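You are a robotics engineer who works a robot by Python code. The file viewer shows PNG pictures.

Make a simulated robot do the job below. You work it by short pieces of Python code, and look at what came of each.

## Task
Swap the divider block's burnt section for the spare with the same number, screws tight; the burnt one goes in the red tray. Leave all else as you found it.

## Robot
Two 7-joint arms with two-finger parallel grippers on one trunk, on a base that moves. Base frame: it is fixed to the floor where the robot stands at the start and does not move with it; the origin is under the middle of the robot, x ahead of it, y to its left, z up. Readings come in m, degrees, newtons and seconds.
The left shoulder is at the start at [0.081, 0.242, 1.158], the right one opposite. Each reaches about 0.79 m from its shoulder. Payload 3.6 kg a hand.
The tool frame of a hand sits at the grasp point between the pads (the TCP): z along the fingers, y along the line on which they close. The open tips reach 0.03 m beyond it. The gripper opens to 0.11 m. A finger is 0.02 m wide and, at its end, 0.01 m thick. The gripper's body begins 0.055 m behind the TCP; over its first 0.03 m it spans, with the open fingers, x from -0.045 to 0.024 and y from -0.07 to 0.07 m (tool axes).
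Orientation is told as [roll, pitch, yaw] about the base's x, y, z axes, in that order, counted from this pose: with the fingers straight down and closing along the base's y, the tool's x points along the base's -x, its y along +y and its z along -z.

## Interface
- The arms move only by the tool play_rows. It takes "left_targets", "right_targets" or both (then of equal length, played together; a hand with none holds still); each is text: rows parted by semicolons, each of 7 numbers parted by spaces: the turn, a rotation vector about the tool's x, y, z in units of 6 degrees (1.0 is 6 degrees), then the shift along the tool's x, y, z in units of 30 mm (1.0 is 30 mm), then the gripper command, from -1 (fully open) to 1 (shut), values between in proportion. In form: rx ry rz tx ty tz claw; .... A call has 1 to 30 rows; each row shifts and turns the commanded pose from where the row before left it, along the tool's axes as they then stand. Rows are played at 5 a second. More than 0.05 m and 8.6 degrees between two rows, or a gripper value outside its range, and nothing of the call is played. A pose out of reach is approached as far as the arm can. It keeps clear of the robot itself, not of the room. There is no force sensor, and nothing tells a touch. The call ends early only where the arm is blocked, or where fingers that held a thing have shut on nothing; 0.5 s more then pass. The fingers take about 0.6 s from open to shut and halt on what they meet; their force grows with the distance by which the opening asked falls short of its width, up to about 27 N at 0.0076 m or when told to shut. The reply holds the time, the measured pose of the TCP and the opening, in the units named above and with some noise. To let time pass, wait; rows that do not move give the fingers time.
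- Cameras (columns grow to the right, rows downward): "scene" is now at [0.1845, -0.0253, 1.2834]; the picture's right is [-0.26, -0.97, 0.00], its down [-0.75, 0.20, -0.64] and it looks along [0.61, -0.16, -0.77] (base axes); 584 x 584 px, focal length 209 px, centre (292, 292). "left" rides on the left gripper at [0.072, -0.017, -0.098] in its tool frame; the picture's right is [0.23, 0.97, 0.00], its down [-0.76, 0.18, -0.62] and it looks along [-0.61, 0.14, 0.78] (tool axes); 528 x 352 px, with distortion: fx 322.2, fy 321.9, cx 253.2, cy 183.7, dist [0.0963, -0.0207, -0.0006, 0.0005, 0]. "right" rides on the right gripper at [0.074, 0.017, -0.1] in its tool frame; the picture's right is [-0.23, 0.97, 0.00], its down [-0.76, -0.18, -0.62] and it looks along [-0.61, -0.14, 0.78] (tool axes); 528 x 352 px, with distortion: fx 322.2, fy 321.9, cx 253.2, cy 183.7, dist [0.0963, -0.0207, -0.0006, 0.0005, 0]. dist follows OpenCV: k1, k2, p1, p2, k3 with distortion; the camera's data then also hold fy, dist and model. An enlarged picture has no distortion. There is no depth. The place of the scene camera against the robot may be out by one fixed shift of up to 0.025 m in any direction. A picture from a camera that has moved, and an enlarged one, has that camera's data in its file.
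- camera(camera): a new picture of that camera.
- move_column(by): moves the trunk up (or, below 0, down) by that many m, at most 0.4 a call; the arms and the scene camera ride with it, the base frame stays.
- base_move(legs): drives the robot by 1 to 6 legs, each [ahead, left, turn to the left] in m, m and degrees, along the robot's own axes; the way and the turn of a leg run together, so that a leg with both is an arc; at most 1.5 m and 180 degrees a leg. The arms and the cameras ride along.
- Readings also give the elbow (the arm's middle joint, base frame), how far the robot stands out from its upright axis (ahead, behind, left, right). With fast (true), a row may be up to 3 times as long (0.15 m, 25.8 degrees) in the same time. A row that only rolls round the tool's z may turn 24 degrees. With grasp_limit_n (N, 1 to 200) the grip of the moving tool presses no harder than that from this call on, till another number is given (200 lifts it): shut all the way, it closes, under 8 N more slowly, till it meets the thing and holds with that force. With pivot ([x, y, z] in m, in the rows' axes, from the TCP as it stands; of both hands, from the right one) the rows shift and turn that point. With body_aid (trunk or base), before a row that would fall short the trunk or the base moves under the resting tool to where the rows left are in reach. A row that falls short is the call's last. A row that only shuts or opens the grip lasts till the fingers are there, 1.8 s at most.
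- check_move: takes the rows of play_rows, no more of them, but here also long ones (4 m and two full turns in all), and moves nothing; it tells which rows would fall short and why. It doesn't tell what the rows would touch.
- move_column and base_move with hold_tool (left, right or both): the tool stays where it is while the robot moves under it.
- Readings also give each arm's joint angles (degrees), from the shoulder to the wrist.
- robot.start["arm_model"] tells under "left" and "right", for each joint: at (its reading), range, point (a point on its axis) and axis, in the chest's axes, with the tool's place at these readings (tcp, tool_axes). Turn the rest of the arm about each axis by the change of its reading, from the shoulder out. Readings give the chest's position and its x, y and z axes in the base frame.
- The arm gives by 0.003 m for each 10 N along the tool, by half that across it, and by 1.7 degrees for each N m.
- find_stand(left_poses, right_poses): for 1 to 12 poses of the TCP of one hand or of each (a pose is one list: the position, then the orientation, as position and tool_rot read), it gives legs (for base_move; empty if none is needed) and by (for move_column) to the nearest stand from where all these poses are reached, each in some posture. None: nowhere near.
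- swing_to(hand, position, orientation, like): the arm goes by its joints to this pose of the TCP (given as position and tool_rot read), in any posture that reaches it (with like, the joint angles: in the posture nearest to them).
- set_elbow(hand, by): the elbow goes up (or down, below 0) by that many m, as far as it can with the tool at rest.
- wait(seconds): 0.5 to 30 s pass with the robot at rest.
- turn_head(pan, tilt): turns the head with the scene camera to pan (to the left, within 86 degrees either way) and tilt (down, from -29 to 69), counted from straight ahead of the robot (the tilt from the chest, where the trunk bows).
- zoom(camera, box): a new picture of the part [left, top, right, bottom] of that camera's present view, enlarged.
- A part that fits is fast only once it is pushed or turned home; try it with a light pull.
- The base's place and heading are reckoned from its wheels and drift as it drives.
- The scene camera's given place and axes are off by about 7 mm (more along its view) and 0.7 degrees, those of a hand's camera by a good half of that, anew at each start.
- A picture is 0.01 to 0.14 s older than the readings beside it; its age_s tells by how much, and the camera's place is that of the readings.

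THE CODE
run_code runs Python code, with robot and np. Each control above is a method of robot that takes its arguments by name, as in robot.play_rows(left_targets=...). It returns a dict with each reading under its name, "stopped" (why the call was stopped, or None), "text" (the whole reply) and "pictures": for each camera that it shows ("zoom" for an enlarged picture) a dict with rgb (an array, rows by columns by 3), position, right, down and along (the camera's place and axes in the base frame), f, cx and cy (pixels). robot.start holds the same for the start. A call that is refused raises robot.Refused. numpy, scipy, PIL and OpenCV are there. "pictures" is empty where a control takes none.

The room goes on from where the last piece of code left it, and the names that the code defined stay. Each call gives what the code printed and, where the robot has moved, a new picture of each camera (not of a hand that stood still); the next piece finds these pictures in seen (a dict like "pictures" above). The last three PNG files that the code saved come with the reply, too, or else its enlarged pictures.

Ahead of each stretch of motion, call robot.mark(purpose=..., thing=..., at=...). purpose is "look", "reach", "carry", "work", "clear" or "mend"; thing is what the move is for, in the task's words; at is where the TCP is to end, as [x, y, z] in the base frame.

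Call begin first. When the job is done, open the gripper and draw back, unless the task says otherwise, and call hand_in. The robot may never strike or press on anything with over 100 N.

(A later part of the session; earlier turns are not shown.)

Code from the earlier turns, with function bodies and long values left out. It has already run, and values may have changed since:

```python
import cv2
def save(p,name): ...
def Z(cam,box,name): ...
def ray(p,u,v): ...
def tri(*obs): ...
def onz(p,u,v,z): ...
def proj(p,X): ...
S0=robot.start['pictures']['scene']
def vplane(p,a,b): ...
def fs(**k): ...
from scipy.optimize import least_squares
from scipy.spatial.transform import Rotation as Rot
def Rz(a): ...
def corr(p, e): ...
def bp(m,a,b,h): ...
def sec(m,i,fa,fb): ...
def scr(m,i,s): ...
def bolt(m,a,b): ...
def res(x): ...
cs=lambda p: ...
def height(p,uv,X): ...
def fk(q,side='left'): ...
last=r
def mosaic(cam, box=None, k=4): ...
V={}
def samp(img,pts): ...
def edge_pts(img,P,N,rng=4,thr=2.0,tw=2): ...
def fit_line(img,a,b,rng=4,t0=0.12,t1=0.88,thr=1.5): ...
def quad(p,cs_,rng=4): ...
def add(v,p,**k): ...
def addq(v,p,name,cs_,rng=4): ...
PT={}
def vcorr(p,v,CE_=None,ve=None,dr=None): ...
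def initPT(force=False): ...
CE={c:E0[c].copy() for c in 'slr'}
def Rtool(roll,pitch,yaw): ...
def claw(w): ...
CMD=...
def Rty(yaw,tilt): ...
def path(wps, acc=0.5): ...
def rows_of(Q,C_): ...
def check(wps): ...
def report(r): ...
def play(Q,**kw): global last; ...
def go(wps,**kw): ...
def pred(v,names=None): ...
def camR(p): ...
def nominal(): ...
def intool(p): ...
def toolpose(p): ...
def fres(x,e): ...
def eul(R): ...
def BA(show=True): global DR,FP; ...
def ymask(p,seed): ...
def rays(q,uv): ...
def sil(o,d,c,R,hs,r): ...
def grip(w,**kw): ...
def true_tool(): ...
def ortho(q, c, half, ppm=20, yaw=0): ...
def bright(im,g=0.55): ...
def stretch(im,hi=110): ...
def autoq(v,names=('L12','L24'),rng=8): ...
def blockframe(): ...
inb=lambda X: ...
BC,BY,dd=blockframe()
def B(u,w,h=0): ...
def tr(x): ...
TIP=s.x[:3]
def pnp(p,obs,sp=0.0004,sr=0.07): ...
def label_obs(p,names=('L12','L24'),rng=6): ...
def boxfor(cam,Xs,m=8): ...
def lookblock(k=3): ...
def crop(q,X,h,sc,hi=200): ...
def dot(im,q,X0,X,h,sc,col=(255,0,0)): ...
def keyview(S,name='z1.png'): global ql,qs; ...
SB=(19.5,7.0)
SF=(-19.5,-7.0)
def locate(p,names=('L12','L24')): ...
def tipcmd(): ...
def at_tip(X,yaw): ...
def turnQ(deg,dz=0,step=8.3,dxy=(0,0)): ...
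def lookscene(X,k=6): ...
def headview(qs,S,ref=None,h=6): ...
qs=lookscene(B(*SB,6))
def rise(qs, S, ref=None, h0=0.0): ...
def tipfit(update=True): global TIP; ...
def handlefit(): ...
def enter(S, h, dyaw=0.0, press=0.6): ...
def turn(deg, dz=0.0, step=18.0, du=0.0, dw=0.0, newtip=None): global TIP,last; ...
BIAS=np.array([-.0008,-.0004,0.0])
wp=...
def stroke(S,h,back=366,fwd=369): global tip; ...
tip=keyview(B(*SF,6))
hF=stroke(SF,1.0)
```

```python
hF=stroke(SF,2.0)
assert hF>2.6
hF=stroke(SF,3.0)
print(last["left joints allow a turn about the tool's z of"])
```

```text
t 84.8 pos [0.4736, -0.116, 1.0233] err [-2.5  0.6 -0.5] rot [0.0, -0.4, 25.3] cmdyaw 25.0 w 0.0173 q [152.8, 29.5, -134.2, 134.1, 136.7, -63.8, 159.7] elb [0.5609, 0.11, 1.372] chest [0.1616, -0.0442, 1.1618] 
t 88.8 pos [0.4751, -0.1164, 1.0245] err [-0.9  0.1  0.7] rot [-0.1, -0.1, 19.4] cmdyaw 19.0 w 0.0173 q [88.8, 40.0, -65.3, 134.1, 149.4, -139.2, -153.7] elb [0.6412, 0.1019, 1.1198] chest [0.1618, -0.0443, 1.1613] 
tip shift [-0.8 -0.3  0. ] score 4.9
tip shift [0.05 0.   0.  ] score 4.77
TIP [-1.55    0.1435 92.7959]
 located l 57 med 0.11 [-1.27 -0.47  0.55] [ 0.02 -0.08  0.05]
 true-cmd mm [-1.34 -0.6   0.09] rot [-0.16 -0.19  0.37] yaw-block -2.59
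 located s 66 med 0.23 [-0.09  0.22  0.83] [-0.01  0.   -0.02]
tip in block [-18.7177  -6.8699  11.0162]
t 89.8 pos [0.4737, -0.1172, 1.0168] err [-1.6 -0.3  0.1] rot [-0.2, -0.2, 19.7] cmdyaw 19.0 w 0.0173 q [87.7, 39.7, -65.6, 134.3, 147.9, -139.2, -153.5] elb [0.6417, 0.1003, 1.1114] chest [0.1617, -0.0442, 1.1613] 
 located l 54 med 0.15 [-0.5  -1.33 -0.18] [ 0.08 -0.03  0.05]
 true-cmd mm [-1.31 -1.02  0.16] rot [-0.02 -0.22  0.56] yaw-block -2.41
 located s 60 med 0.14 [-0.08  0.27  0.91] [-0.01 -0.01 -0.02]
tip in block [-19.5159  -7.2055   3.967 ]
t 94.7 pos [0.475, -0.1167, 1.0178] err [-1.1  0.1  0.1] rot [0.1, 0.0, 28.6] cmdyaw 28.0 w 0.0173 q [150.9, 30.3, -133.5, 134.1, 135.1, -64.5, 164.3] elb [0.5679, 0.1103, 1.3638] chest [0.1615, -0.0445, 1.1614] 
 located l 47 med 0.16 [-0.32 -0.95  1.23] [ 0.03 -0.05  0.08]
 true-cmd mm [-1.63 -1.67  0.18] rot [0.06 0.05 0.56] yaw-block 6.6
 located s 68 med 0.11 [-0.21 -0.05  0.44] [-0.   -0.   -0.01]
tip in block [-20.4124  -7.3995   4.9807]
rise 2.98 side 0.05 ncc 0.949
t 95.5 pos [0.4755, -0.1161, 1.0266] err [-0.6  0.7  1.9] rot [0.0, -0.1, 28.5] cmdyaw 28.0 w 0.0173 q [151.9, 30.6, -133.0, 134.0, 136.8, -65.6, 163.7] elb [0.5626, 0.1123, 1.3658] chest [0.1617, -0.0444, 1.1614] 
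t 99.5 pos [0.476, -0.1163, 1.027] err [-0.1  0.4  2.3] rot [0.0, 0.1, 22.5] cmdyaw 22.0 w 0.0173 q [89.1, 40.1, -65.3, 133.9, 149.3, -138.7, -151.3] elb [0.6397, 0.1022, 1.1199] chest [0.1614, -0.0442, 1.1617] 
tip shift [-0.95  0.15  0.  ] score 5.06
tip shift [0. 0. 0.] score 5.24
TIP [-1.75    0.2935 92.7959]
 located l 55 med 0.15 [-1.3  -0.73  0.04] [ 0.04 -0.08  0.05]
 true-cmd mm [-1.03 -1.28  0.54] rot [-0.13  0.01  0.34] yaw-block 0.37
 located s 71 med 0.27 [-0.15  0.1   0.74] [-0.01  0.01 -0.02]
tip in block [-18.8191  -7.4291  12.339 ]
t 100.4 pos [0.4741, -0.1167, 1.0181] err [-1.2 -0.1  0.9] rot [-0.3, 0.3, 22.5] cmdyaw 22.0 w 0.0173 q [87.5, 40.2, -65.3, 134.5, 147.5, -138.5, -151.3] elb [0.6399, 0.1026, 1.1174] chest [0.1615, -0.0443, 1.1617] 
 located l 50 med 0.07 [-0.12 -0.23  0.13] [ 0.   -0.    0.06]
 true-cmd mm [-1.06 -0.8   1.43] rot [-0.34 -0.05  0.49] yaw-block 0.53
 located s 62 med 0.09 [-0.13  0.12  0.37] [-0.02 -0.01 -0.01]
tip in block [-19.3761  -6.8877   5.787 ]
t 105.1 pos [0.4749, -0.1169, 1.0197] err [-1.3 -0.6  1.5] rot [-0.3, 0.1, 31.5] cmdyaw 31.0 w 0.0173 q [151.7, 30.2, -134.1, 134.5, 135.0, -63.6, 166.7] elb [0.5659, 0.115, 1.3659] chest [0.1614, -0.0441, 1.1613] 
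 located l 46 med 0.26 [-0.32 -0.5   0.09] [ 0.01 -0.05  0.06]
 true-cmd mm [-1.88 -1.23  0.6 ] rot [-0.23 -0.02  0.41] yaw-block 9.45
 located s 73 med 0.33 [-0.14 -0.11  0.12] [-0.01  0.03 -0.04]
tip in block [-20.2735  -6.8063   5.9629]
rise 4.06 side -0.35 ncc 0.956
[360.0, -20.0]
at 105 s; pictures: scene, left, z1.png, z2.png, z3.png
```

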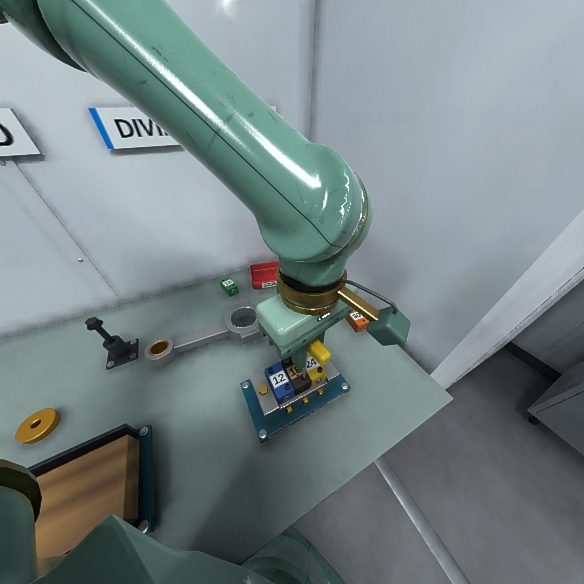

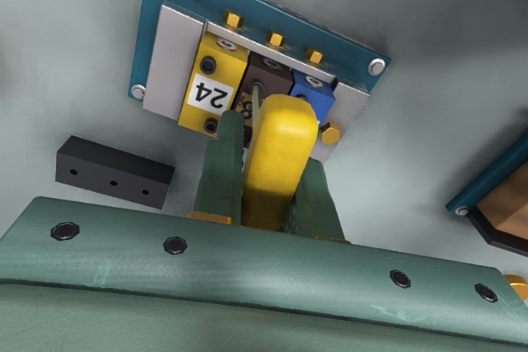

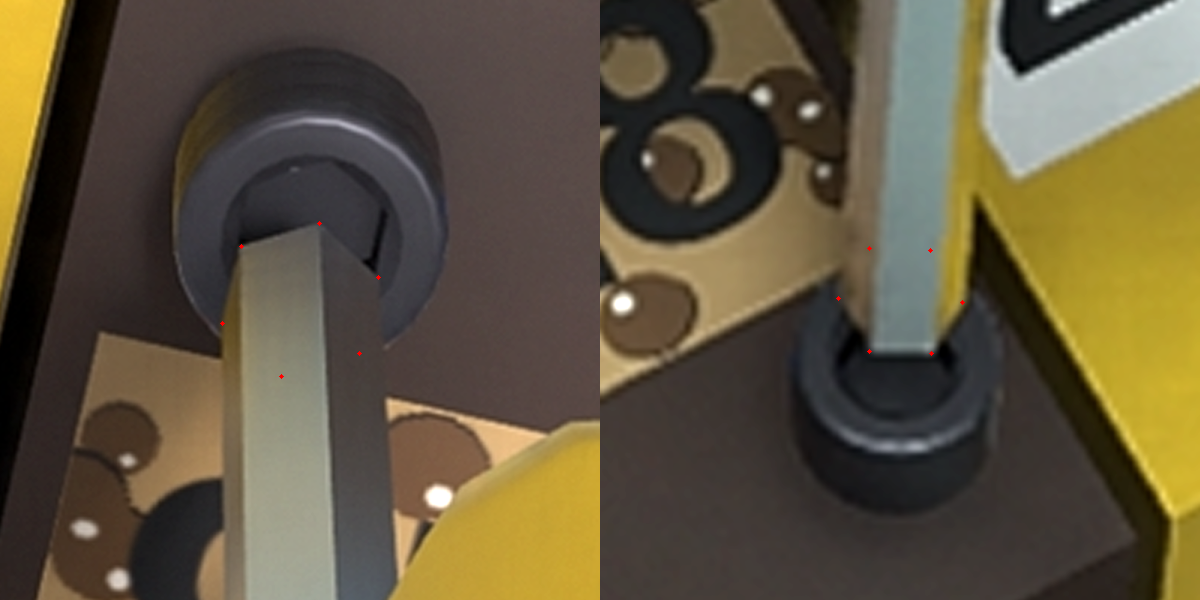

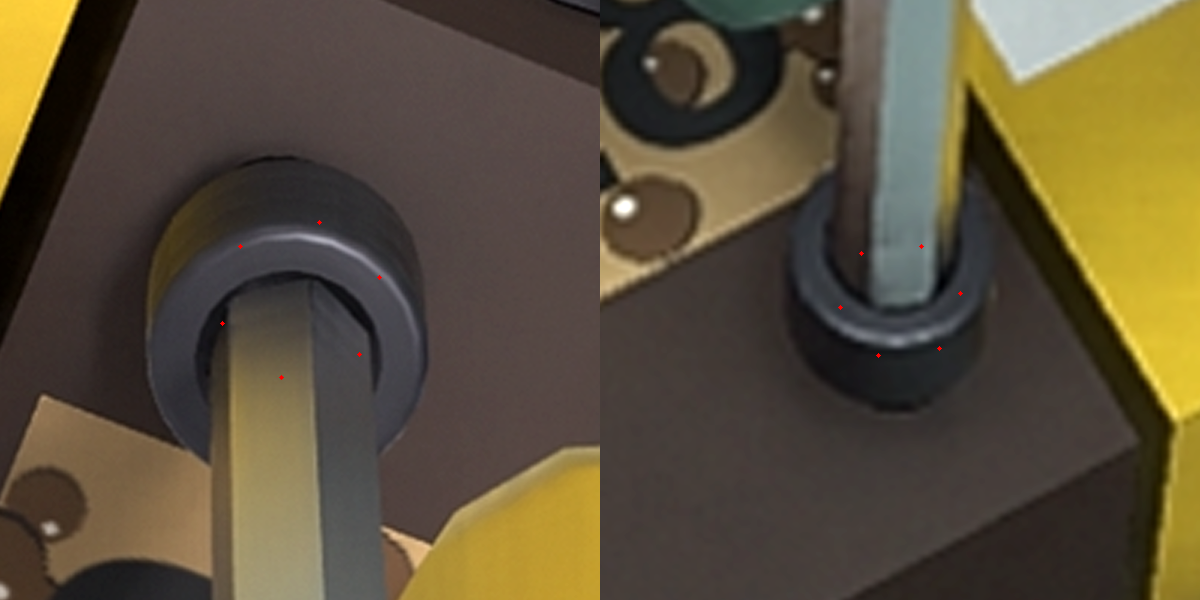

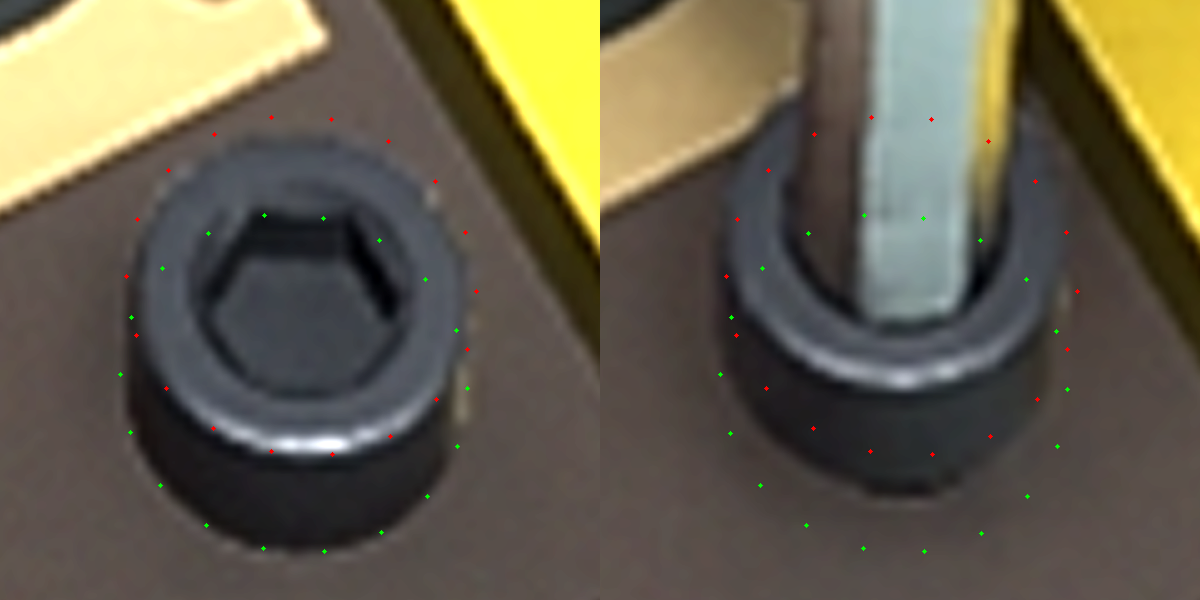

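```python
def projN(q,X):
    Y=(np.asarray(X)-q['position'])@camR(q);return q['f']*Y[:,:2]/Y[:,2:]+[q['cx'],q['cy']]
def seg(a,b,n=16):
    a,b=np.array(a),np.array(b);return a+(b-a)*np.linspace(.06,.94,n)[:,None],np.tile((b-a)/np.linalg.norm(b-a),(n,1))
def circ(c,r,n=20):
    a=np.linspace(0,2*np.pi,n,endpoint=False);return np.array(c)+r*np.c_[np.cos(a),np.sin(a),0*a],np.c_[-np.sin(a),np.cos(a),0*a]
def rect(cs_,n=16): return [seg(cs_[i],cs_[(i+1)%4],n) for i in range(4)]
def cat(parts): return np.vstack([p[0] for p in parts]),np.vstack([p[1] for p in parts])
def edgefit(img,fun,x0,sig,coarse=12,thr=2.0,show=None):
    # fun(x) -> pixel points and points a little along the edge
    im=cv2.GaussianBlur(img.astype(np.float32),(0,0),1.0);H,W=img.shape[:2];x=np.array(x0,float)
    def PN(x):
        P,P2=fun(x);d=P2-P;d/=np.linalg.norm(d,axis=1)[:,None];return P,np.c_[-d[:,1],d[:,0]]
    P,N=PN(x);g=np.arange(-coarse,coarse+.1,1.0 if coarse<25 else 1.5);D=np.array([[a,b] for a in g for b in g]);U=P[None]+D[:,None]
    sc=np.sqrt(np.minimum(np.linalg.norm(samp(im,U+N)-samp(im,U-N),axis=2),40)).mean(1);sh=D[sc.argmax()]
    for rng in (4,2.5,1.5):
        P,N=PN(x);P=P+sh;sh=0;Q,ok=edge_pts(img,P,N,rng,thr,1);ok&=(P[:,0]>12)&(P[:,0]<W-12)&(P[:,1]>12)&(P[:,1]<H-12)&(np.linalg.norm(Q-P,axis=1)<rng-.1)
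        def f(y):
            r=((fun(y)[0]-Q)*N).sum(1)[ok]/0.6;return np.r_[np.sign(r)*np.sqrt(np.log1p(r*r)+1e-12),(y-x0)/sig]
        s=least_squares(f,x,x_scale=np.array(sig,float));x=s.x
    print(' edges',int(ok.sum()),'/',len(ok),'med',round(float(np.median(np.abs(s.fun[:ok.sum()]))*.6),2))
    if show:
        o=img.copy()
        for p_,k in zip(PN(x)[0],ok): cv2.circle(o,(int(round(p_[0])),int(round(p_[1]))),1,(255,0,0) if k else (0,0,255),-1)
        save(o,show)
    return x
HOLD=cat(rect([PT['H_'+s] for s in('bl','br','fr','fl')])+[circ(PT[n],.0033) for n in('h1','h2','hk')])
def lookat(model,k=3,extra=(),show='z2.png',coarse=14):
    X,T=model;p=mosaic('left',boxfor('left',list(X[::3])+list(extra),10),k)
    def fun(e):
        q=corr(p,CE['l']+e);return projN(q,X),projN(q,X+T*1e-4)
    e=edgefit(p['rgb'],fun,np.zeros(6),np.r_[[.0008]*3,[np.radians(.1)]*3],coarse,show=show)
    tp,tR=toolpose(corr(p,e));q=corr(p,CE['l']+e);q['tp'],q['tR']=tp,tR;q['raw']=p
    print(' e',np.round(e[:3]*1000,2),np.round(np.degrees(e[3:]),2),'true-cmd mm',np.round((tp-CMD['p'])*1000,2),'rot',np.round(np.degrees(Rot.from_matrix(tR@CMD['R'].T).as_rotvec()),2));return q
S1=corr(robot.camera(camera='scene')['pictures']['scene'],CE['s']);s1c=vcorr(V['s1'],'s1')
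uw=lambda X:Rz(-BY)@X
pb=onz(S1,120,352,.85);print('post',pb,height(S1,(94,321),pb))
print('back edge',uw(onz(s1c,20,176,.85)),uw(onz(s1c,550,26,.85)),'spare',uw(PT['g_b']),uw(PT['g_f']))
X=tri((vcorr(S0,'s0'),67,82),(S1,109,148));print('sign',X,uw(X[0]));X=tri((vcorr(S0,'s0'),33,27),(S1,89,108));print('sign',X,uw(X[0]))
robot.mark(purpose="carry",thing="hex key back to its holder",at=[0.667,-0.166,0.948])
TIP[0]=-0.0016
wp=[dict(p=CMD['p']+[0,0,.026],v=0.08,r=0.012),dict(p=at_tip(PT['hk']+[-.02,.005,.06],23),yaw=23,r=0.03),dict(p=at_tip(PT['hk']+[0,0,.008]-BIAS,22),yaw=22,v=0.12)]
check(wp);go(wp)
tipfit();tipfit();ql=lookat(HOLD);tip=ql['tp']+ql['tR']@TIP;print('TIP',TIP*1000,'tip-hole',Rz(-BY)@(tip-PT['hk'])*1000)
```

```text
post [0.6119 0.2893 0.85  ] [0.6163 0.2857 0.9542]
back edge [ 0.8523 -0.2078  0.85  ] [ 0.8512 -0.538   0.85  ] spare [ 0.7892 -0.2319  0.8778] [ 0.7541 -0.2539  0.8778]
sign (array([0.8249, 0.2224, 1.2099]), [1.9, 1.9]) [ 0.8482 -0.1022  1.2099]
sign (array([0.8265, 0.2246, 1.2696]), [0.2, 0.2]) [ 0.8505 -0.1008  1.2696]
9 rows: every row is in reach
t 107.3 pos [0.666, -0.1662, 0.9816] err [-0.2  0.9  1. ] rot [0.3, -0.2, 22.4] cmdyaw 22.0 w 0.0173 q [125.4, 39.2, -124.2, 96.0, 133.3, -85.3, 135.3] elb [0.6282, 0.1096, 1.2536] chest [0.1618, -0.0445, 1.1613] 
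tip shift [-0.15 -0.2   0.  ] score 3.97
tip shift [0. 0. 0.] score 4.03
 edges 101 / 124 med 0.24
 e [ 0.07 -0.89 -0.58] [ 0.05 -0.06 -0.07] true-cmd mm [-1.13  1.17  0.7 ] rot [ 0.18 -0.14  0.48]
TIP [-1.75    0.0935 92.7959] tip-hole [0.7419 1.5884 8.7088]
at 107 s; pictures: scene, left, z2.png
```

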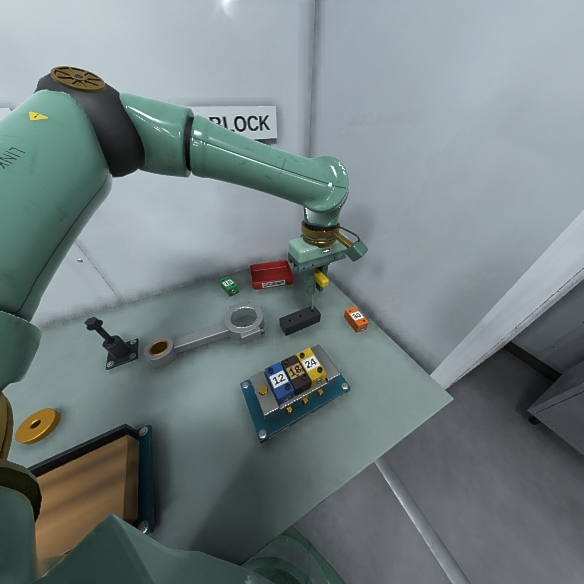

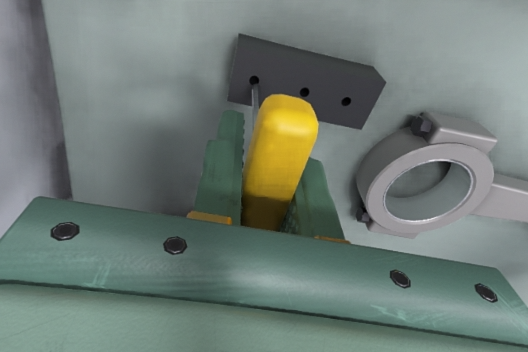

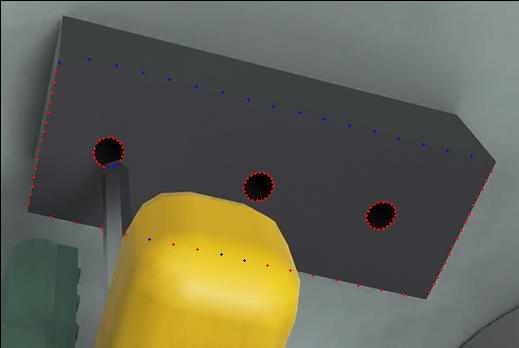

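```python
d=PT['hk']-tip
go([dict(p=CMD['p']+d+[0,0,.002],v=0.03),dict(p=CMD['p']+d+[0,0,-.003],v=0.02)])
ql=lookat(HOLD);tip=ql['tp']+ql['tR']@TIP;e=Rz(-BY)@(tip-PT['hk'])*1000;print('tip-hole',e)
assert e[2]<-1.8
go([dict(p=CMD['p']+[0,0,0.8542-tip[2]],v=0.05)])
ql=lookat(HOLD);tip=ql['tp']+ql['tR']@TIP;print('tip',tip,Rz(-BY)@(tip-PT['hk'])*1000)
KEYPARK=dict(CMD);KEYPARK_true=(ql['tp'],ql['tR'])
zw=Z('scene',[270,145,380,255],'z1.png')
robot.mark(purpose="clear",thing="hex key",at=[0.666,-0.168,1.02])
grip(0.032)
```

```text
t 108.1 pos [0.6668, -0.1674, 0.9685] err [ 0.7  1.4 -0.4] rot [0.2, -0.1, 22.5] cmdyaw 22.0 w 0.0173 q [123.9, 38.8, -124.2, 95.6, 131.9, -83.9, 135.1] elb [0.6318, 0.1075, 1.2493] chest [0.1617, -0.0443, 1.1613] 
 edges 86 / 124 med 0.24
 e [ 1.01 -0.68 -0.5 ] [ 0.05  0.02 -0.08] true-cmd mm [-1.58  1.53  1.34] rot [ 0.2  -0.09  0.47]
tip-hole [-0.3409  0.5463 -2.3607]
t 109.3 pos [0.6664, -0.1657, 0.9466] err [0.3 3.1 1. ] rot [-0.3, -0.1, 22.4] cmdyaw 22.0 w 0.0173 q [121.1, 39.0, -124.5, 96.0, 128.0, -80.7, 134.9] elb [0.6321, 0.1027, 1.234] chest [0.1617, -0.0444, 1.1613] 
 edges 80 / 124 med 0.24
 e [ 0.32  0.16 -0.43] [-0.04 -0.01 -0.05] true-cmd mm [-1.64  2.01  1.09] rot [-0.28 -0.29  0.42]
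tip [ 0.6665 -0.1665  0.8539] [ -0.2026   0.1801 -25.8343]
t 109.8 pos [0.6646, -0.1672, 0.9455] err [-1.5  1.6 -0.1] rot [-0.3, 0.0, 22.4] cmdyaw 22.0 w 0.0324 q [121.2, 39.0, -124.4, 96.1, 128.1, -80.7, 134.9] elb [0.6335, 0.1023, 1.2374] chest [0.1617, -0.0442, 1.1613]
at 110 s; pictures: scene, left, z2.png, z1.png
```

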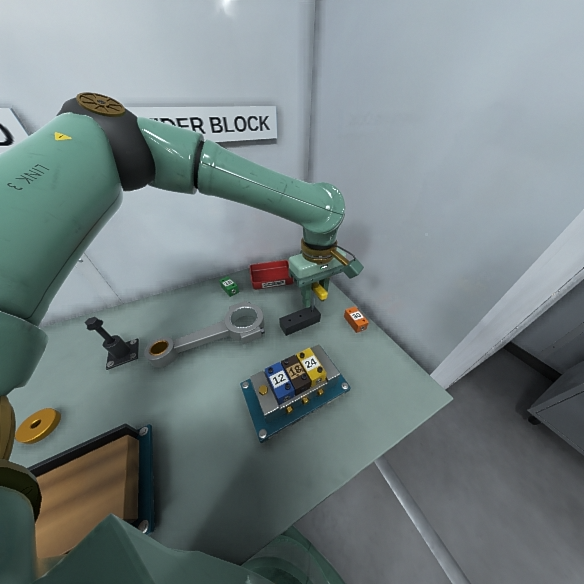

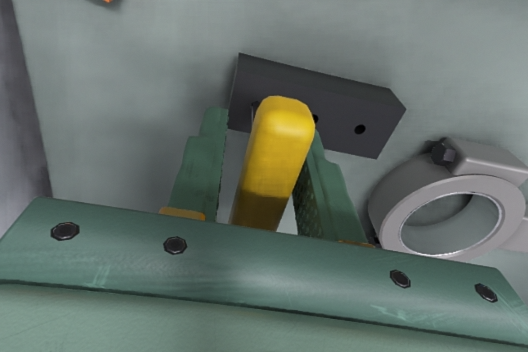

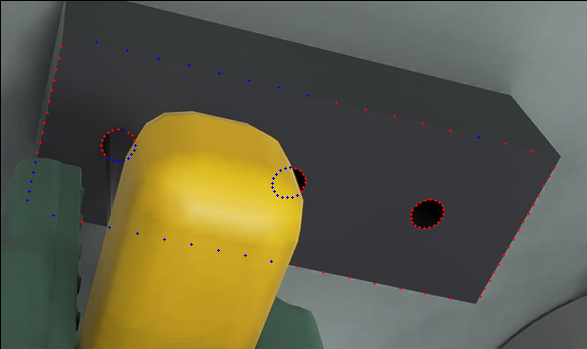

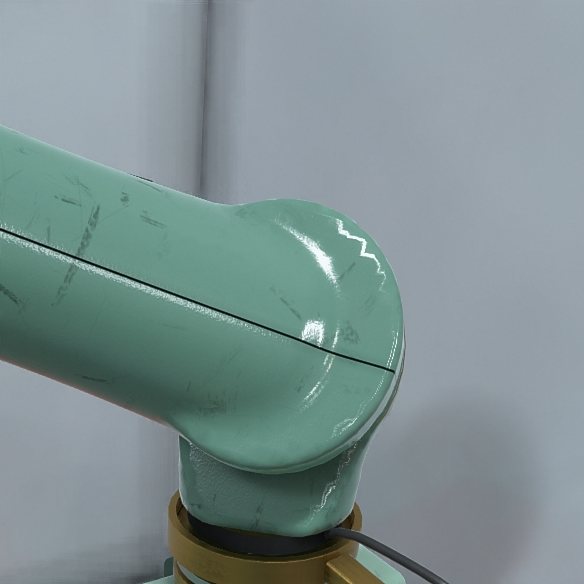

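```python
TILT=-6*Rz(BY)[:2,1];HG=np.array([0,0,.0255])
def at(X,loc,yaw,tilt): return np.array(X)-Rty(yaw,tilt)@loc
BIAS=np.array([-.0014,-.0006,0.0004])
tgt=at(B(*SB,7),HG,22,TILT)
robot.mark(purpose="reach",thing="rear screw",at=[round(float(x),3) for x in tgt])
p0=CMD['p'].copy()
wp=[dict(p=p0+[0,0,.075],r=0.02),dict(p=tgt+[.02,-.01,.06],tilt=TILT,w=0.022,r=0.035),dict(p=tgt-BIAS+[0,0,.02],r=.005),dict(p=tgt-BIAS+[0,0,.004],v=0.06)]
check(wp);go(wp)
ql=lookblock(4);print('grasp point',inb(ql['tp']+ql['tR']@HG));save(ql,'z1.png');qs=lookscene(B(*SB,6));save(qs,'z2.png')
```

```text
10 rows: every row is in reach
t 112.2 pos [0.5059, -0.0896, 0.9572] err [0.3 0.4 1.2] rot [-0.1, -6.0, 22.4] cmdyaw 22.0 w 0.0226 q [135.9, 37.6, -132.0, 137.3, 115.1, -74.6, 172.1] elb [0.6131, 0.119, 1.2959] chest [0.1617, -0.0444, 1.1614] 
 located l 80 med 0.24 [-0.99 -1.03 -0.13] [0.13 0.02 0.01]
 true-cmd mm [-1.72 -1.09  0.6 ] rot [ 0.06 -0.05  0.34] yaw-block 0.38
grasp point [19.0461  6.6975 11.2057]
 located s 95 med 0.17 [-0.18 -0.03 -0.03] [-0.02  0.01  0.01]
at 112 s; pictures: scene, left, z1.png, z2.png
```

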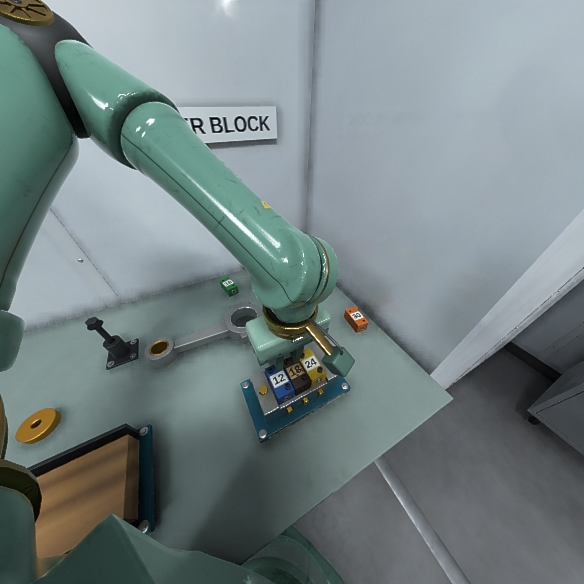

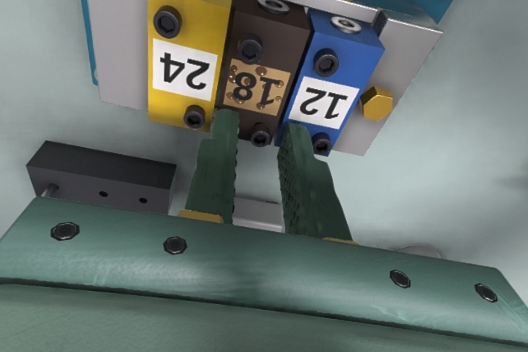

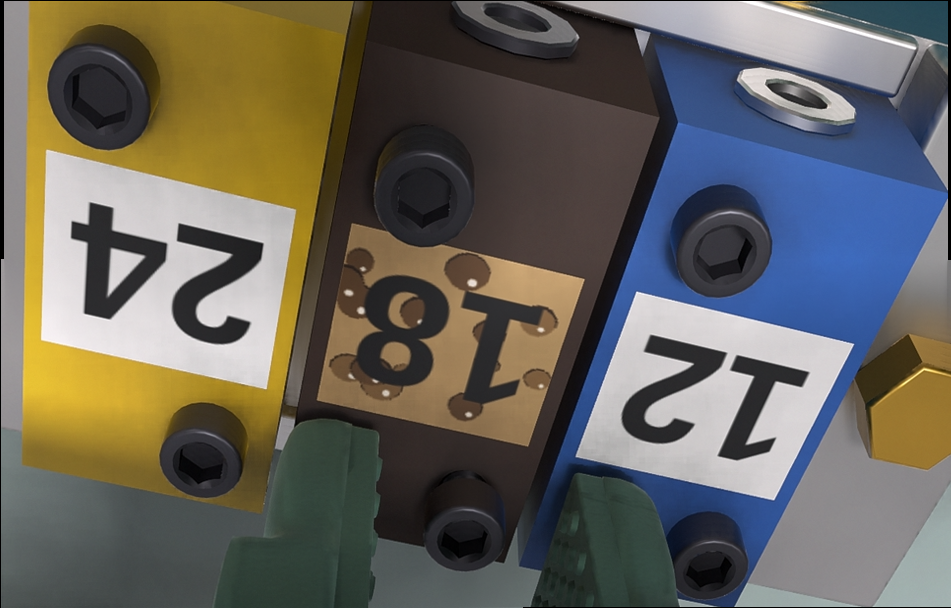

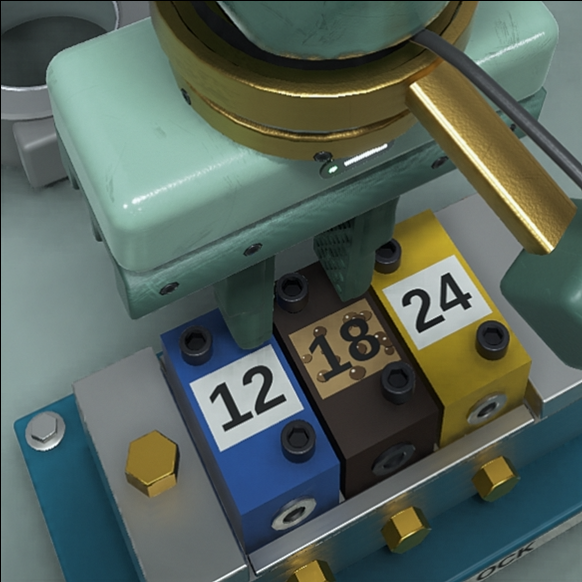

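```python
tl=lambda yaw,a=6:-a*Rz(yaw)[:2,1]
def cmdpt(loc): return CMD['p']+CMD['R']@loc
gp=ql['tp']+ql['tR']@HG
go([dict(p=at(cmdpt(HG)+B(19.5,7.2,7)-gp,HG,16,tl(16)),yaw=16,tilt=tl(16),v=0.02)])
grip(0.0)
ql=lookblock(3);print('grasp point',inb(ql['tp']+ql['tR']@HG));save(ql,'z1.png');qg=ql
assert 0.007<last['left_grip_width']<0.0115
robot.mark(purpose="carry",thing="rear screw to the spare section",at=[0.816,0.079,0.911])
go([dict(p=CMD['p']+[0,0,.006],v=0.02)])
ql=lookblock(3);print('grasp point',inb(ql['tp']+ql['tR']@HG));save(ql,'z2.png')
```

```text
t 113.0 pos [0.5039, -0.0888, 0.9534] err [-1.8  0.3  1.6] rot [0.0, -6.0, 16.3] cmdyaw 16.0 w 0.0226 q [134.7, 38.3, -131.5, 137.9, 113.3, -75.0, 167.4] elb [0.6141, 0.1193, 1.2904] chest [0.1616, -0.0441, 1.1615] 
t 113.6 pos [0.504, -0.0893, 0.9534] err [-1.7 -0.2  1.6] rot [0.0, -6.0, 16.3] cmdyaw 16.0 w 0.0087 q [134.7, 38.3, -131.5, 137.8, 113.4, -75.0, 167.3] elb [0.6142, 0.1185, 1.2901] chest [0.1615, -0.0442, 1.1615] 
 located l 96 med 0.13 [-0.28 -1.13  0.96] [ 0.04 -0.05  0.1 ]
 true-cmd mm [-2.27 -1.23  0.61] rot [-0.02 -0.06  0.26] yaw-block -5.7
grasp point [18.9352  7.2405  7.0052]
t 114.3 pos [0.5049, -0.0883, 0.9587] err [-0.8  0.8  0.9] rot [-0.1, -6.0, 16.4] cmdyaw 16.0 w 0.0086 q [135.7, 38.6, -131.3, 138.1, 114.4, -75.3, 167.0] elb [0.6141, 0.1207, 1.2935] chest [0.1617, -0.0443, 1.1615] 
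 located l 96 med 0.09 [-0.16 -1.01  0.66] [ 0.02 -0.06  0.03]
 true-cmd mm [-2.3  -0.53 -0.07] rot [-0.09 -0.04  0.3 ] yaw-block -5.65
grasp point [19.151   7.8752 12.3245]
at 114 s; pictures: scene, left, z1.png, z2.png
```

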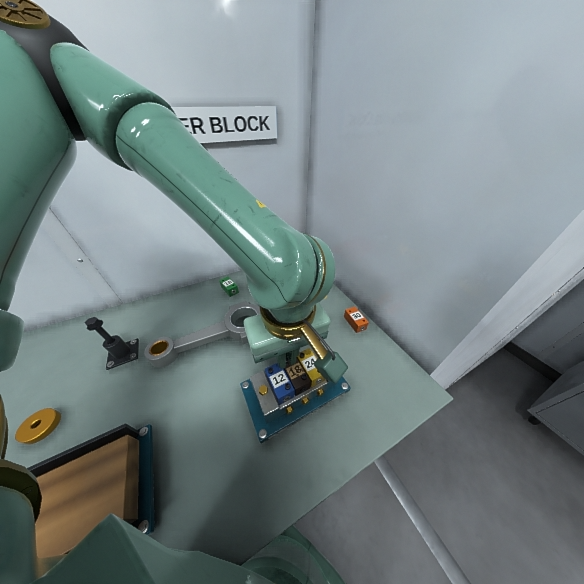

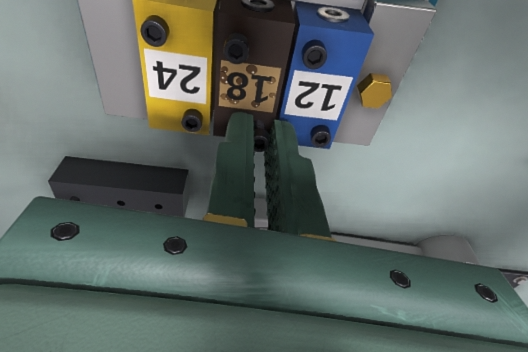

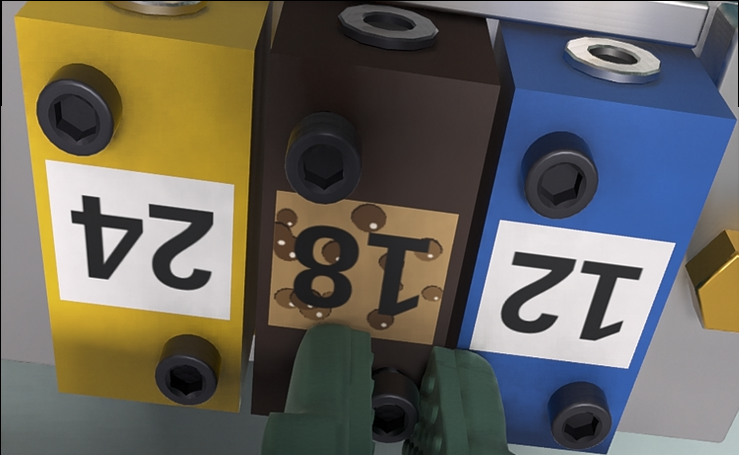

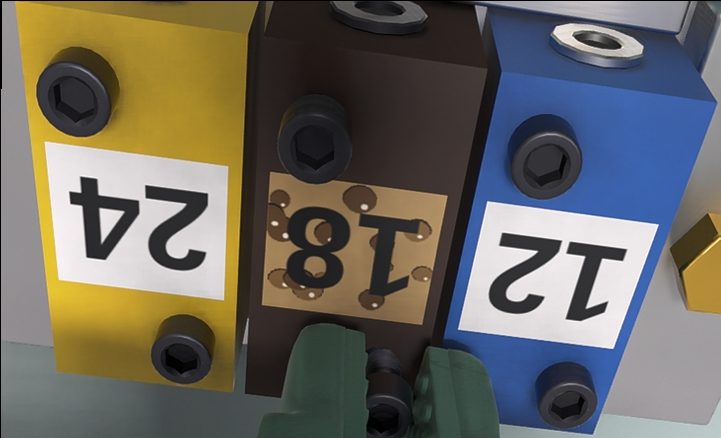

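```python
go([dict(p=CMD['p']+Rz(BY)@[.0003,-.0005,.042],v=0.06)])
ql=lookblock(3);print('grasp point',inb(ql['tp']+ql['tR']@HG))
def zoomc(ql,box):
    z=robot.zoom(camera='left',box=box)['pictures']['zoom'];z.update({k:ql[k] for k in('position','right','down','along')});return z
zs=zoomc(ql,[215,95,303,154]);save(cv2.resize(stretch(zs['rgb'],150),None,fx=2,fy=2,interpolation=cv2.INTER_CUBIC),'z1.png')
qs=lookscene(B(*SB,6));X0=B(*SB,30);save(crop(qs,X0,70,6,170),'z2.png')
```

```text
t 115.7 pos [0.5055, -0.0894, 1.0004] err [-0.7  0.   0.6] rot [0.0, -6.0, 16.4] cmdyaw 16.0 w 0.0086 q [142.6, 39.8, -129.1, 137.4, 125.2, -78.7, 162.9] elb [0.6017, 0.1394, 1.3182] chest [0.1616, -0.0442, 1.1615] 
 located l 96 med 0.12 [ 0.12 -1.04  0.33] [ 0.04 -0.01  0.04]
 true-cmd mm [-2.5  -0.09 -0.25] rot [ 0.   -0.    0.32] yaw-block -5.65
grasp point [19.4322  7.8997 54.146 ]
 located s 96 med 0.17 [-0.14  0.02  0.17] [-0.02  0.01  0.  ]
at 116 s; pictures: scene, left, z1.png, z2.png
```

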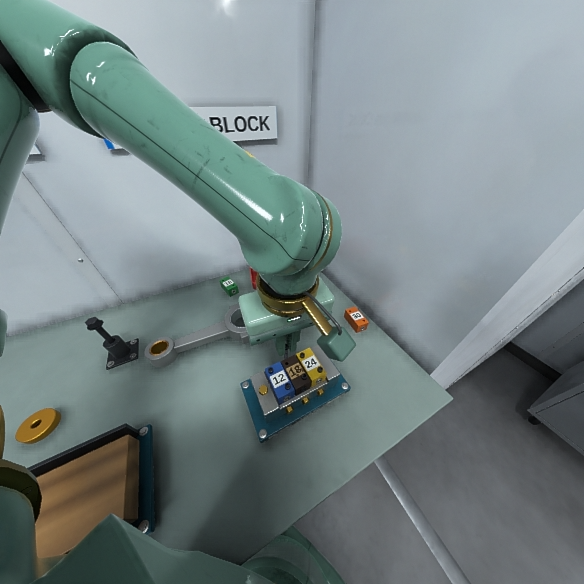

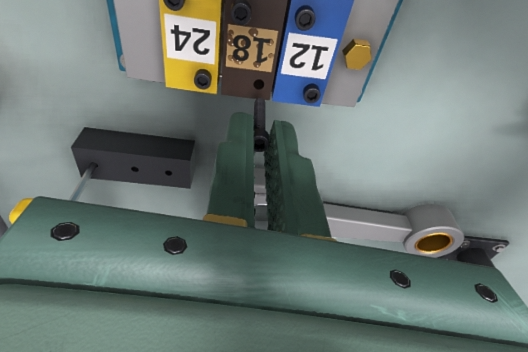

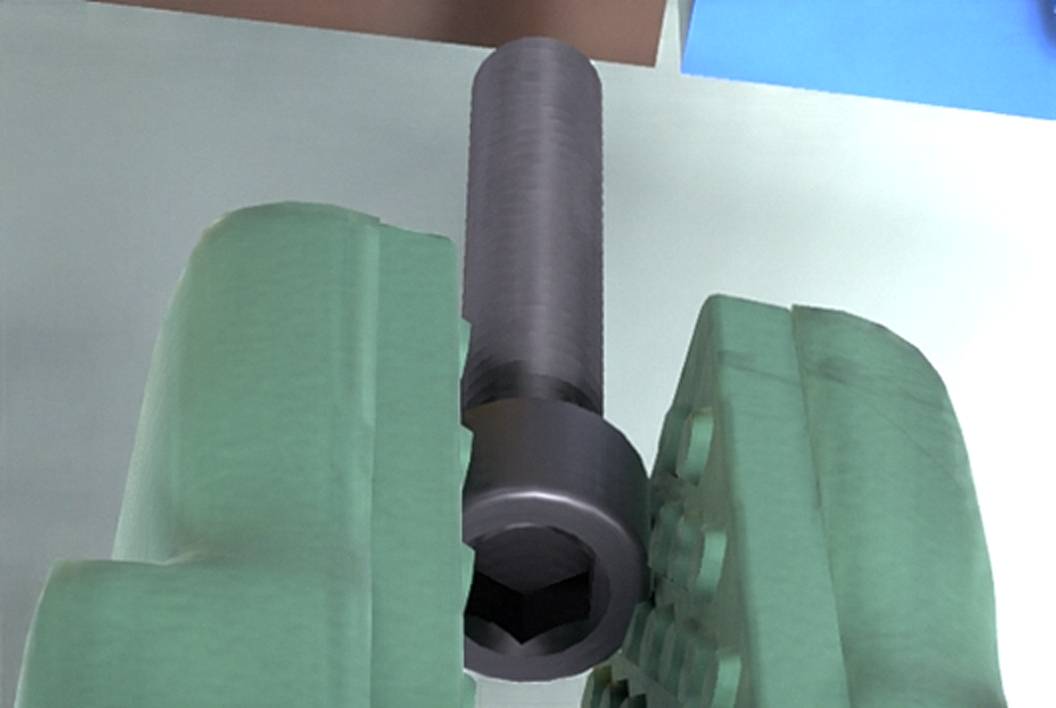

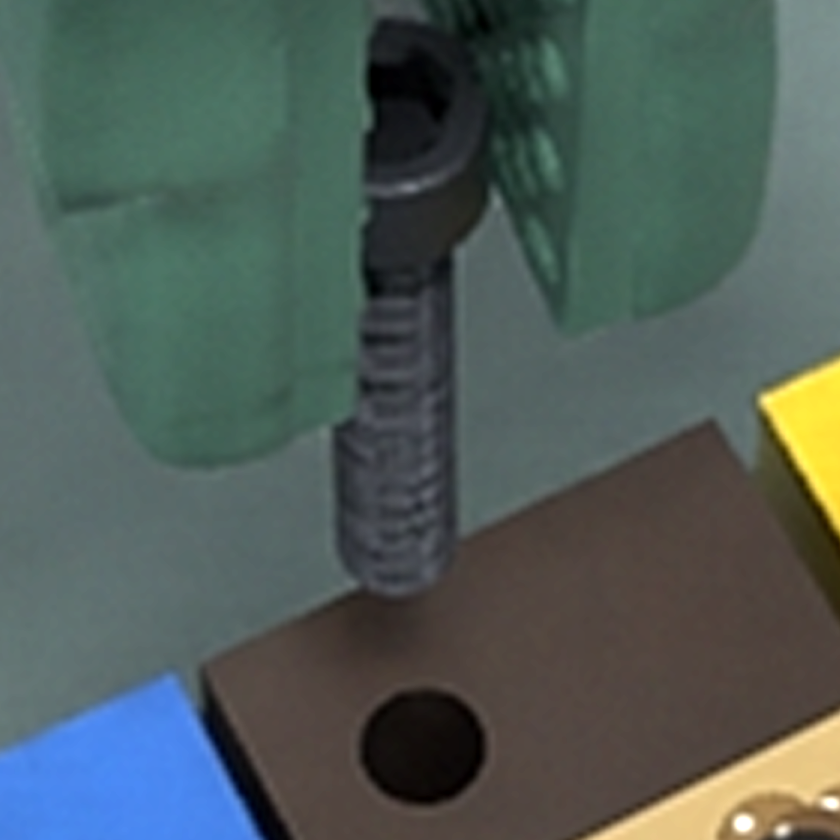

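```python
uv0=proj(qs,X0);sc_=lambda u,v:(uv0[0]+u/6-70,uv0[1]+v/6-70)
A=tri((zs,537/2,96/2),(qs,*sc_(396,544)));Hh=tri((zs,526/2,587/2),(qs,*sc_(402,107)));print(inb(A[0]),A[1],inb(Hh[0]),Hh[1])
for L in (32,35): 
    zt_=inb(ql['tp']+ql['tR']@HG)[2]-3-L;print(L,inb(onz(zs,537/2,96/2,BC[2]+zt_/1000)),inb(onz(qs,*sc_(396,544),BC[2]+zt_/1000)))
zt_=inb(ql['tp']+ql['tR']@HG)[2]+3;print('head',inb(onz(zs,526/2,587/2,BC[2]+zt_/1000)),inb(onz(qs,*sc_(402,107),BC[2]+zt_/1000)))
print('hole',inb(onz(qs,*sc_(423.5,746.5),BC[2])),inb(onz(qs,*sc_(360,746.5),BC[2])))
```

```text
[20.175   8.2692 18.9619] [0.1, 0.1] [18.67    7.7072 58.25  ] [0.1, 0.1]
32 [20.2104  8.2446 19.146 ] [19.9364  8.3425 19.146 ]
35 [21.952  8.494 16.146] [21.5479  7.6205 16.146 ]
head [19.6207  7.7991 57.146 ] [19.2298  7.4488 57.146 ]
hole [19.3598  7.5397  0.    ] [20.8558 10.4018  0.    ]
at 116 s; pictures: none, as the robot has not moved
```

```python
SCR=dict(head=ql['tR'].T@(B(19.5,7.7,57.15)-ql['tp']),tip=ql['tR'].T@(B(20.2,8.25,19.15)-ql['tp']))
RL=Rty(0,tl(0)).T   # world axes (of yaw 0) in the leaning tool
def screwfit(show='z1.png'):
    z=robot.zoom(camera='left',box=[212,88,312,155])['pictures']['zoom'];q=corr(intool(z),CE['l']);img=stretch(z['rgb'],150)
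    def geo(x):
        h=SCR['head']+RL[:,:2]@x[:2];t=SCR['tip']+RL[:,:2]@x[2:];a=(t-h)/np.linalg.norm(t-h);n=q['position']-t;n-=a*(n@a);n/=np.linalg.norm(n);return h,t,a,n,np.cross(a,n)
    def arc(c,r,n,s,a0,a1,k):
        an=np.radians(np.linspace(a0,a1,k))[:,None];return c+r*(np.cos(an)*n+np.sin(an)*s),-np.sin(an)*n+np.cos(an)*s
    def ft(y):
        h,t,a,n,s=geo(np.r_[0,0,y]);X,T=cat([arc(t-a*.0001,.003,n,s,-65,65,24)]+[seg(t-a*.001+k*s*.003,t-a*.011+k*s*.003,8) for k in(1,-1)]);return projN(q,X),projN(q,X+T*1e-4)
    def fh(y):
        h,t,a,n,s=geo(np.r_[y,0,0]);X,T=cat([arc(h+a*.0002,.0049,n,s,150,210,12),arc(h,.0032,n,s,-50,50,14),arc(h,.0032,n,s,130,230,10)]);return projN(q,X),projN(q,X+T*1e-4)
    yt=edgefit(img,ft,np.zeros(2),np.full(2,.003),24);yh=edgefit(img,fh,np.zeros(2),np.array([.001,.0003]),6)
    o=cv2.resize(img,None,fx=2,fy=2,interpolation=cv2.INTER_CUBIC)
    for p_ in np.vstack([ft(yt)[0],fh(yh)[0]]): cv2.circle(o,(int(round(p_[0]*2+.5)),int(round(p_[1]*2+.5))),1,(255,0,0),-1)
    save(o[:,300:760],show);SCR['head'],SCR['tip']=geo(np.r_[yh,yt])[:2];print(' screw head shift',yh*1000,'tip shift',yt*1000,'lean mm',RL.T@(SCR['tip']-SCR['head'])*1000)
screwfit()
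def upright(yaw):
    a=Rty(yaw,[0,0])@(SCR['tip']-SCR['head']);a/=np.linalg.norm(a);c=np.cross(a,[0,0,-1]);return np.degrees(c/np.linalg.norm(c)*np.arcsin(np.linalg.norm(c)))[:2]
d=PT['g_b']-PT['g_f'];SP=dict(c=np.r_[(PT['g_b']+PT['g_f'])[:2]/2,0.878],yaw=np.degrees(np.arctan2(d[1],d[0])-np.arctan2(7,19.5)));print(SP)
def G_(u,w,h=0): return SP['c']+Rz(SP['yaw'])@np.array([u,w,h])/1000
def sparemodel(holes=(1,-1)): return cat(rect([G_(29,15),G_(29,-15),G_(-29,-15),G_(-29,15)])+rect([G_(11.05,13.05),G_(11.05,-13.05),G_(-11.05,-13.05),G_(-11.05,13.05)])+[circ(G_(19.5*k,7*k),.0033) for k in holes])
t_=upright(16);print(t_,tl(16))
BIAS=np.array([-.002,0,0.0005])
tgt=at(G_(*SB,10),SCR['tip'],16,t_)-BIAS
wp=[dict(p=tgt+[-.03,-.015,.05],tilt=t_,r=0.04),dict(p=tgt,v=0.1)]
check(wp);go(wp)
ql=lookat(sparemodel(),4,coarse=24);screwfit()
ing=lambda X:Rz(-SP['yaw'])@(X-SP['c'])*1000
print('tip',ing(ql['tp']+ql['tR']@SCR['tip']),'head',ing(ql['tp']+ql['tR']@SCR['head']))
```

```text
edges 39 / 40 med 0.18
 edges 21 / 36 med 0.42
 screw head shift [0.2752 0.2022] tip shift [-0.1102 -0.0907] lean mm [  0.2538   0.3211 -38.0001]
{'c': array([0.8065, 0.0633, 0.878 ]), 'yaw': np.float64(34.28751267970862)}
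[ 1.0823 -5.5332] [ 1.6538 -5.7676]
12 rows: every row is in reach
t 119.0 pos [0.816, 0.0821, 0.9496] err [-1.8  2.6  1.7] rot [-0.3, -5.9, 16.2] cmdyaw 16.0 w 0.0086 q [120.2, 75.0, -119.0, 89.1, 118.0, -93.8, 98.0] elb [0.5987, 0.2873, 1.1838] chest [0.1615, -0.044, 1.1619] 
 edges 150 / 168 med 0.23
 e [ 1.45 -1.03 -1.37] [-0.05  0.04  0.04] true-cmd mm [-4.49  2.53  2.52] rot [ 0.32 -0.32  0.29]
 edges 40 / 40 med 0.23
 edges 34 / 36 med 0.26
 screw head shift [-0.0554 -0.0249] tip shift [-0.0208 -0.0103] lean mm [  0.2883   0.3356 -38.0001]
tip [19.3137 10.5944 12.0368] head [18.9836 10.5363 50.038 ]
at 119 s; pictures: scene, left, z2.png, z1.png
```

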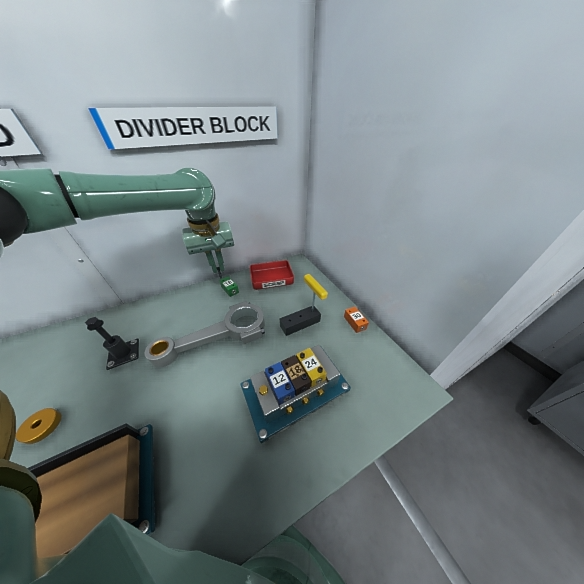

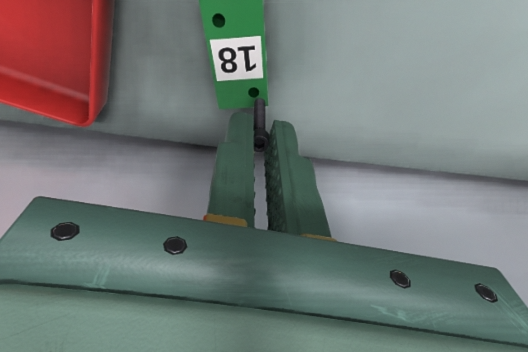

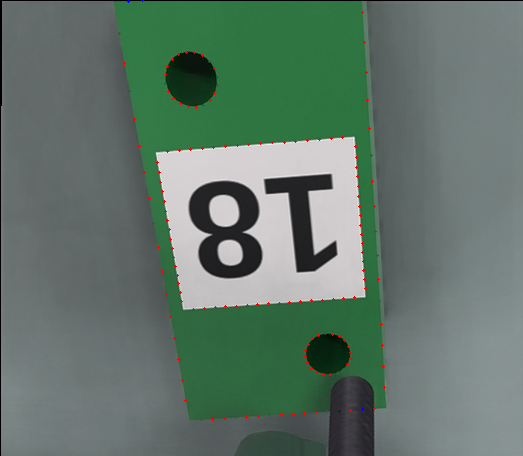

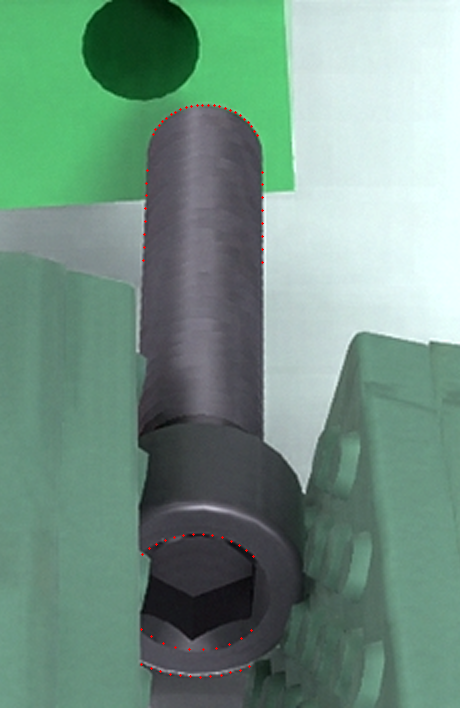

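```python
def scrpts(): return ql['tp']+ql['tR']@SCR['tip'],ql['tp']+ql['tR']@SCR['head']
def movetip(X,v=0.03): 
    return dict(p=CMD['p']+X-scrpts()[0],v=v)
go([movetip(G_(*SB,2.0))])
ql=lookat(sparemodel(),4,coarse=24);print('tip',ing(scrpts()[0]),'head',ing(scrpts()[1]))
def sceneat(model,show=None):
    X,T=model;p=mosaic('scene',boxfor('scene',[X.mean(0)]),6)
    def fun(e):
        q=corr(p,CE['s']+e);return projN(q,X),projN(q,X+T*1e-4)
    e=edgefit(p['rgb'],fun,np.zeros(6),np.r_[[.001]*3,[np.radians(.1)]*3],5,show=show);print(' scene e',np.round(e[:3]*1000,2),np.round(np.degrees(e[3:]),2));return corr(p,CE['s']+e)
def scrview(qs,name='z1.png'):
    t,h=scrpts();z=zoomc(ql,[215,70,303,129]);a=crop(z,t,100,3,150);b=crop(qs,t,30,10,150)
    for X in circ(t,.003,16)[0]: dot(a,z,t,X,100,3);dot(b,qs,t,X,30,10)
    save(np.hstack([a,b]),name)
scrview(sceneat(sparemodel()))
```

```text
t 119.9 pos [0.8197, 0.08, 0.9387] err [-0.3  3.4  0.9] rot [-0.7, -5.7, 16.4] cmdyaw 16.0 w 0.0086 q [118.4, 74.4, -118.9, 88.0, 117.3, -91.2, 96.5] elb [0.6024, 0.2857, 1.1764] chest [0.1614, -0.0439, 1.1619] 
 edges 142 / 168 med 0.12
 e [ 2.04  0.07 -2.19] [-0.02  0.04  0.03] true-cmd mm [-3.84  3.14  2.3 ] rot [-0.21 -0.22  0.3 ]
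tip [19.9795  6.7335  1.7739] head [19.9006  6.9266 39.776 ]
 edges 162 / 168 med 0.22
 scene e [-0.18 -0.38  0.61] [-0.02  0.01 -0.06]
at 120 s; pictures: scene, left, z2.png, z1.png
```

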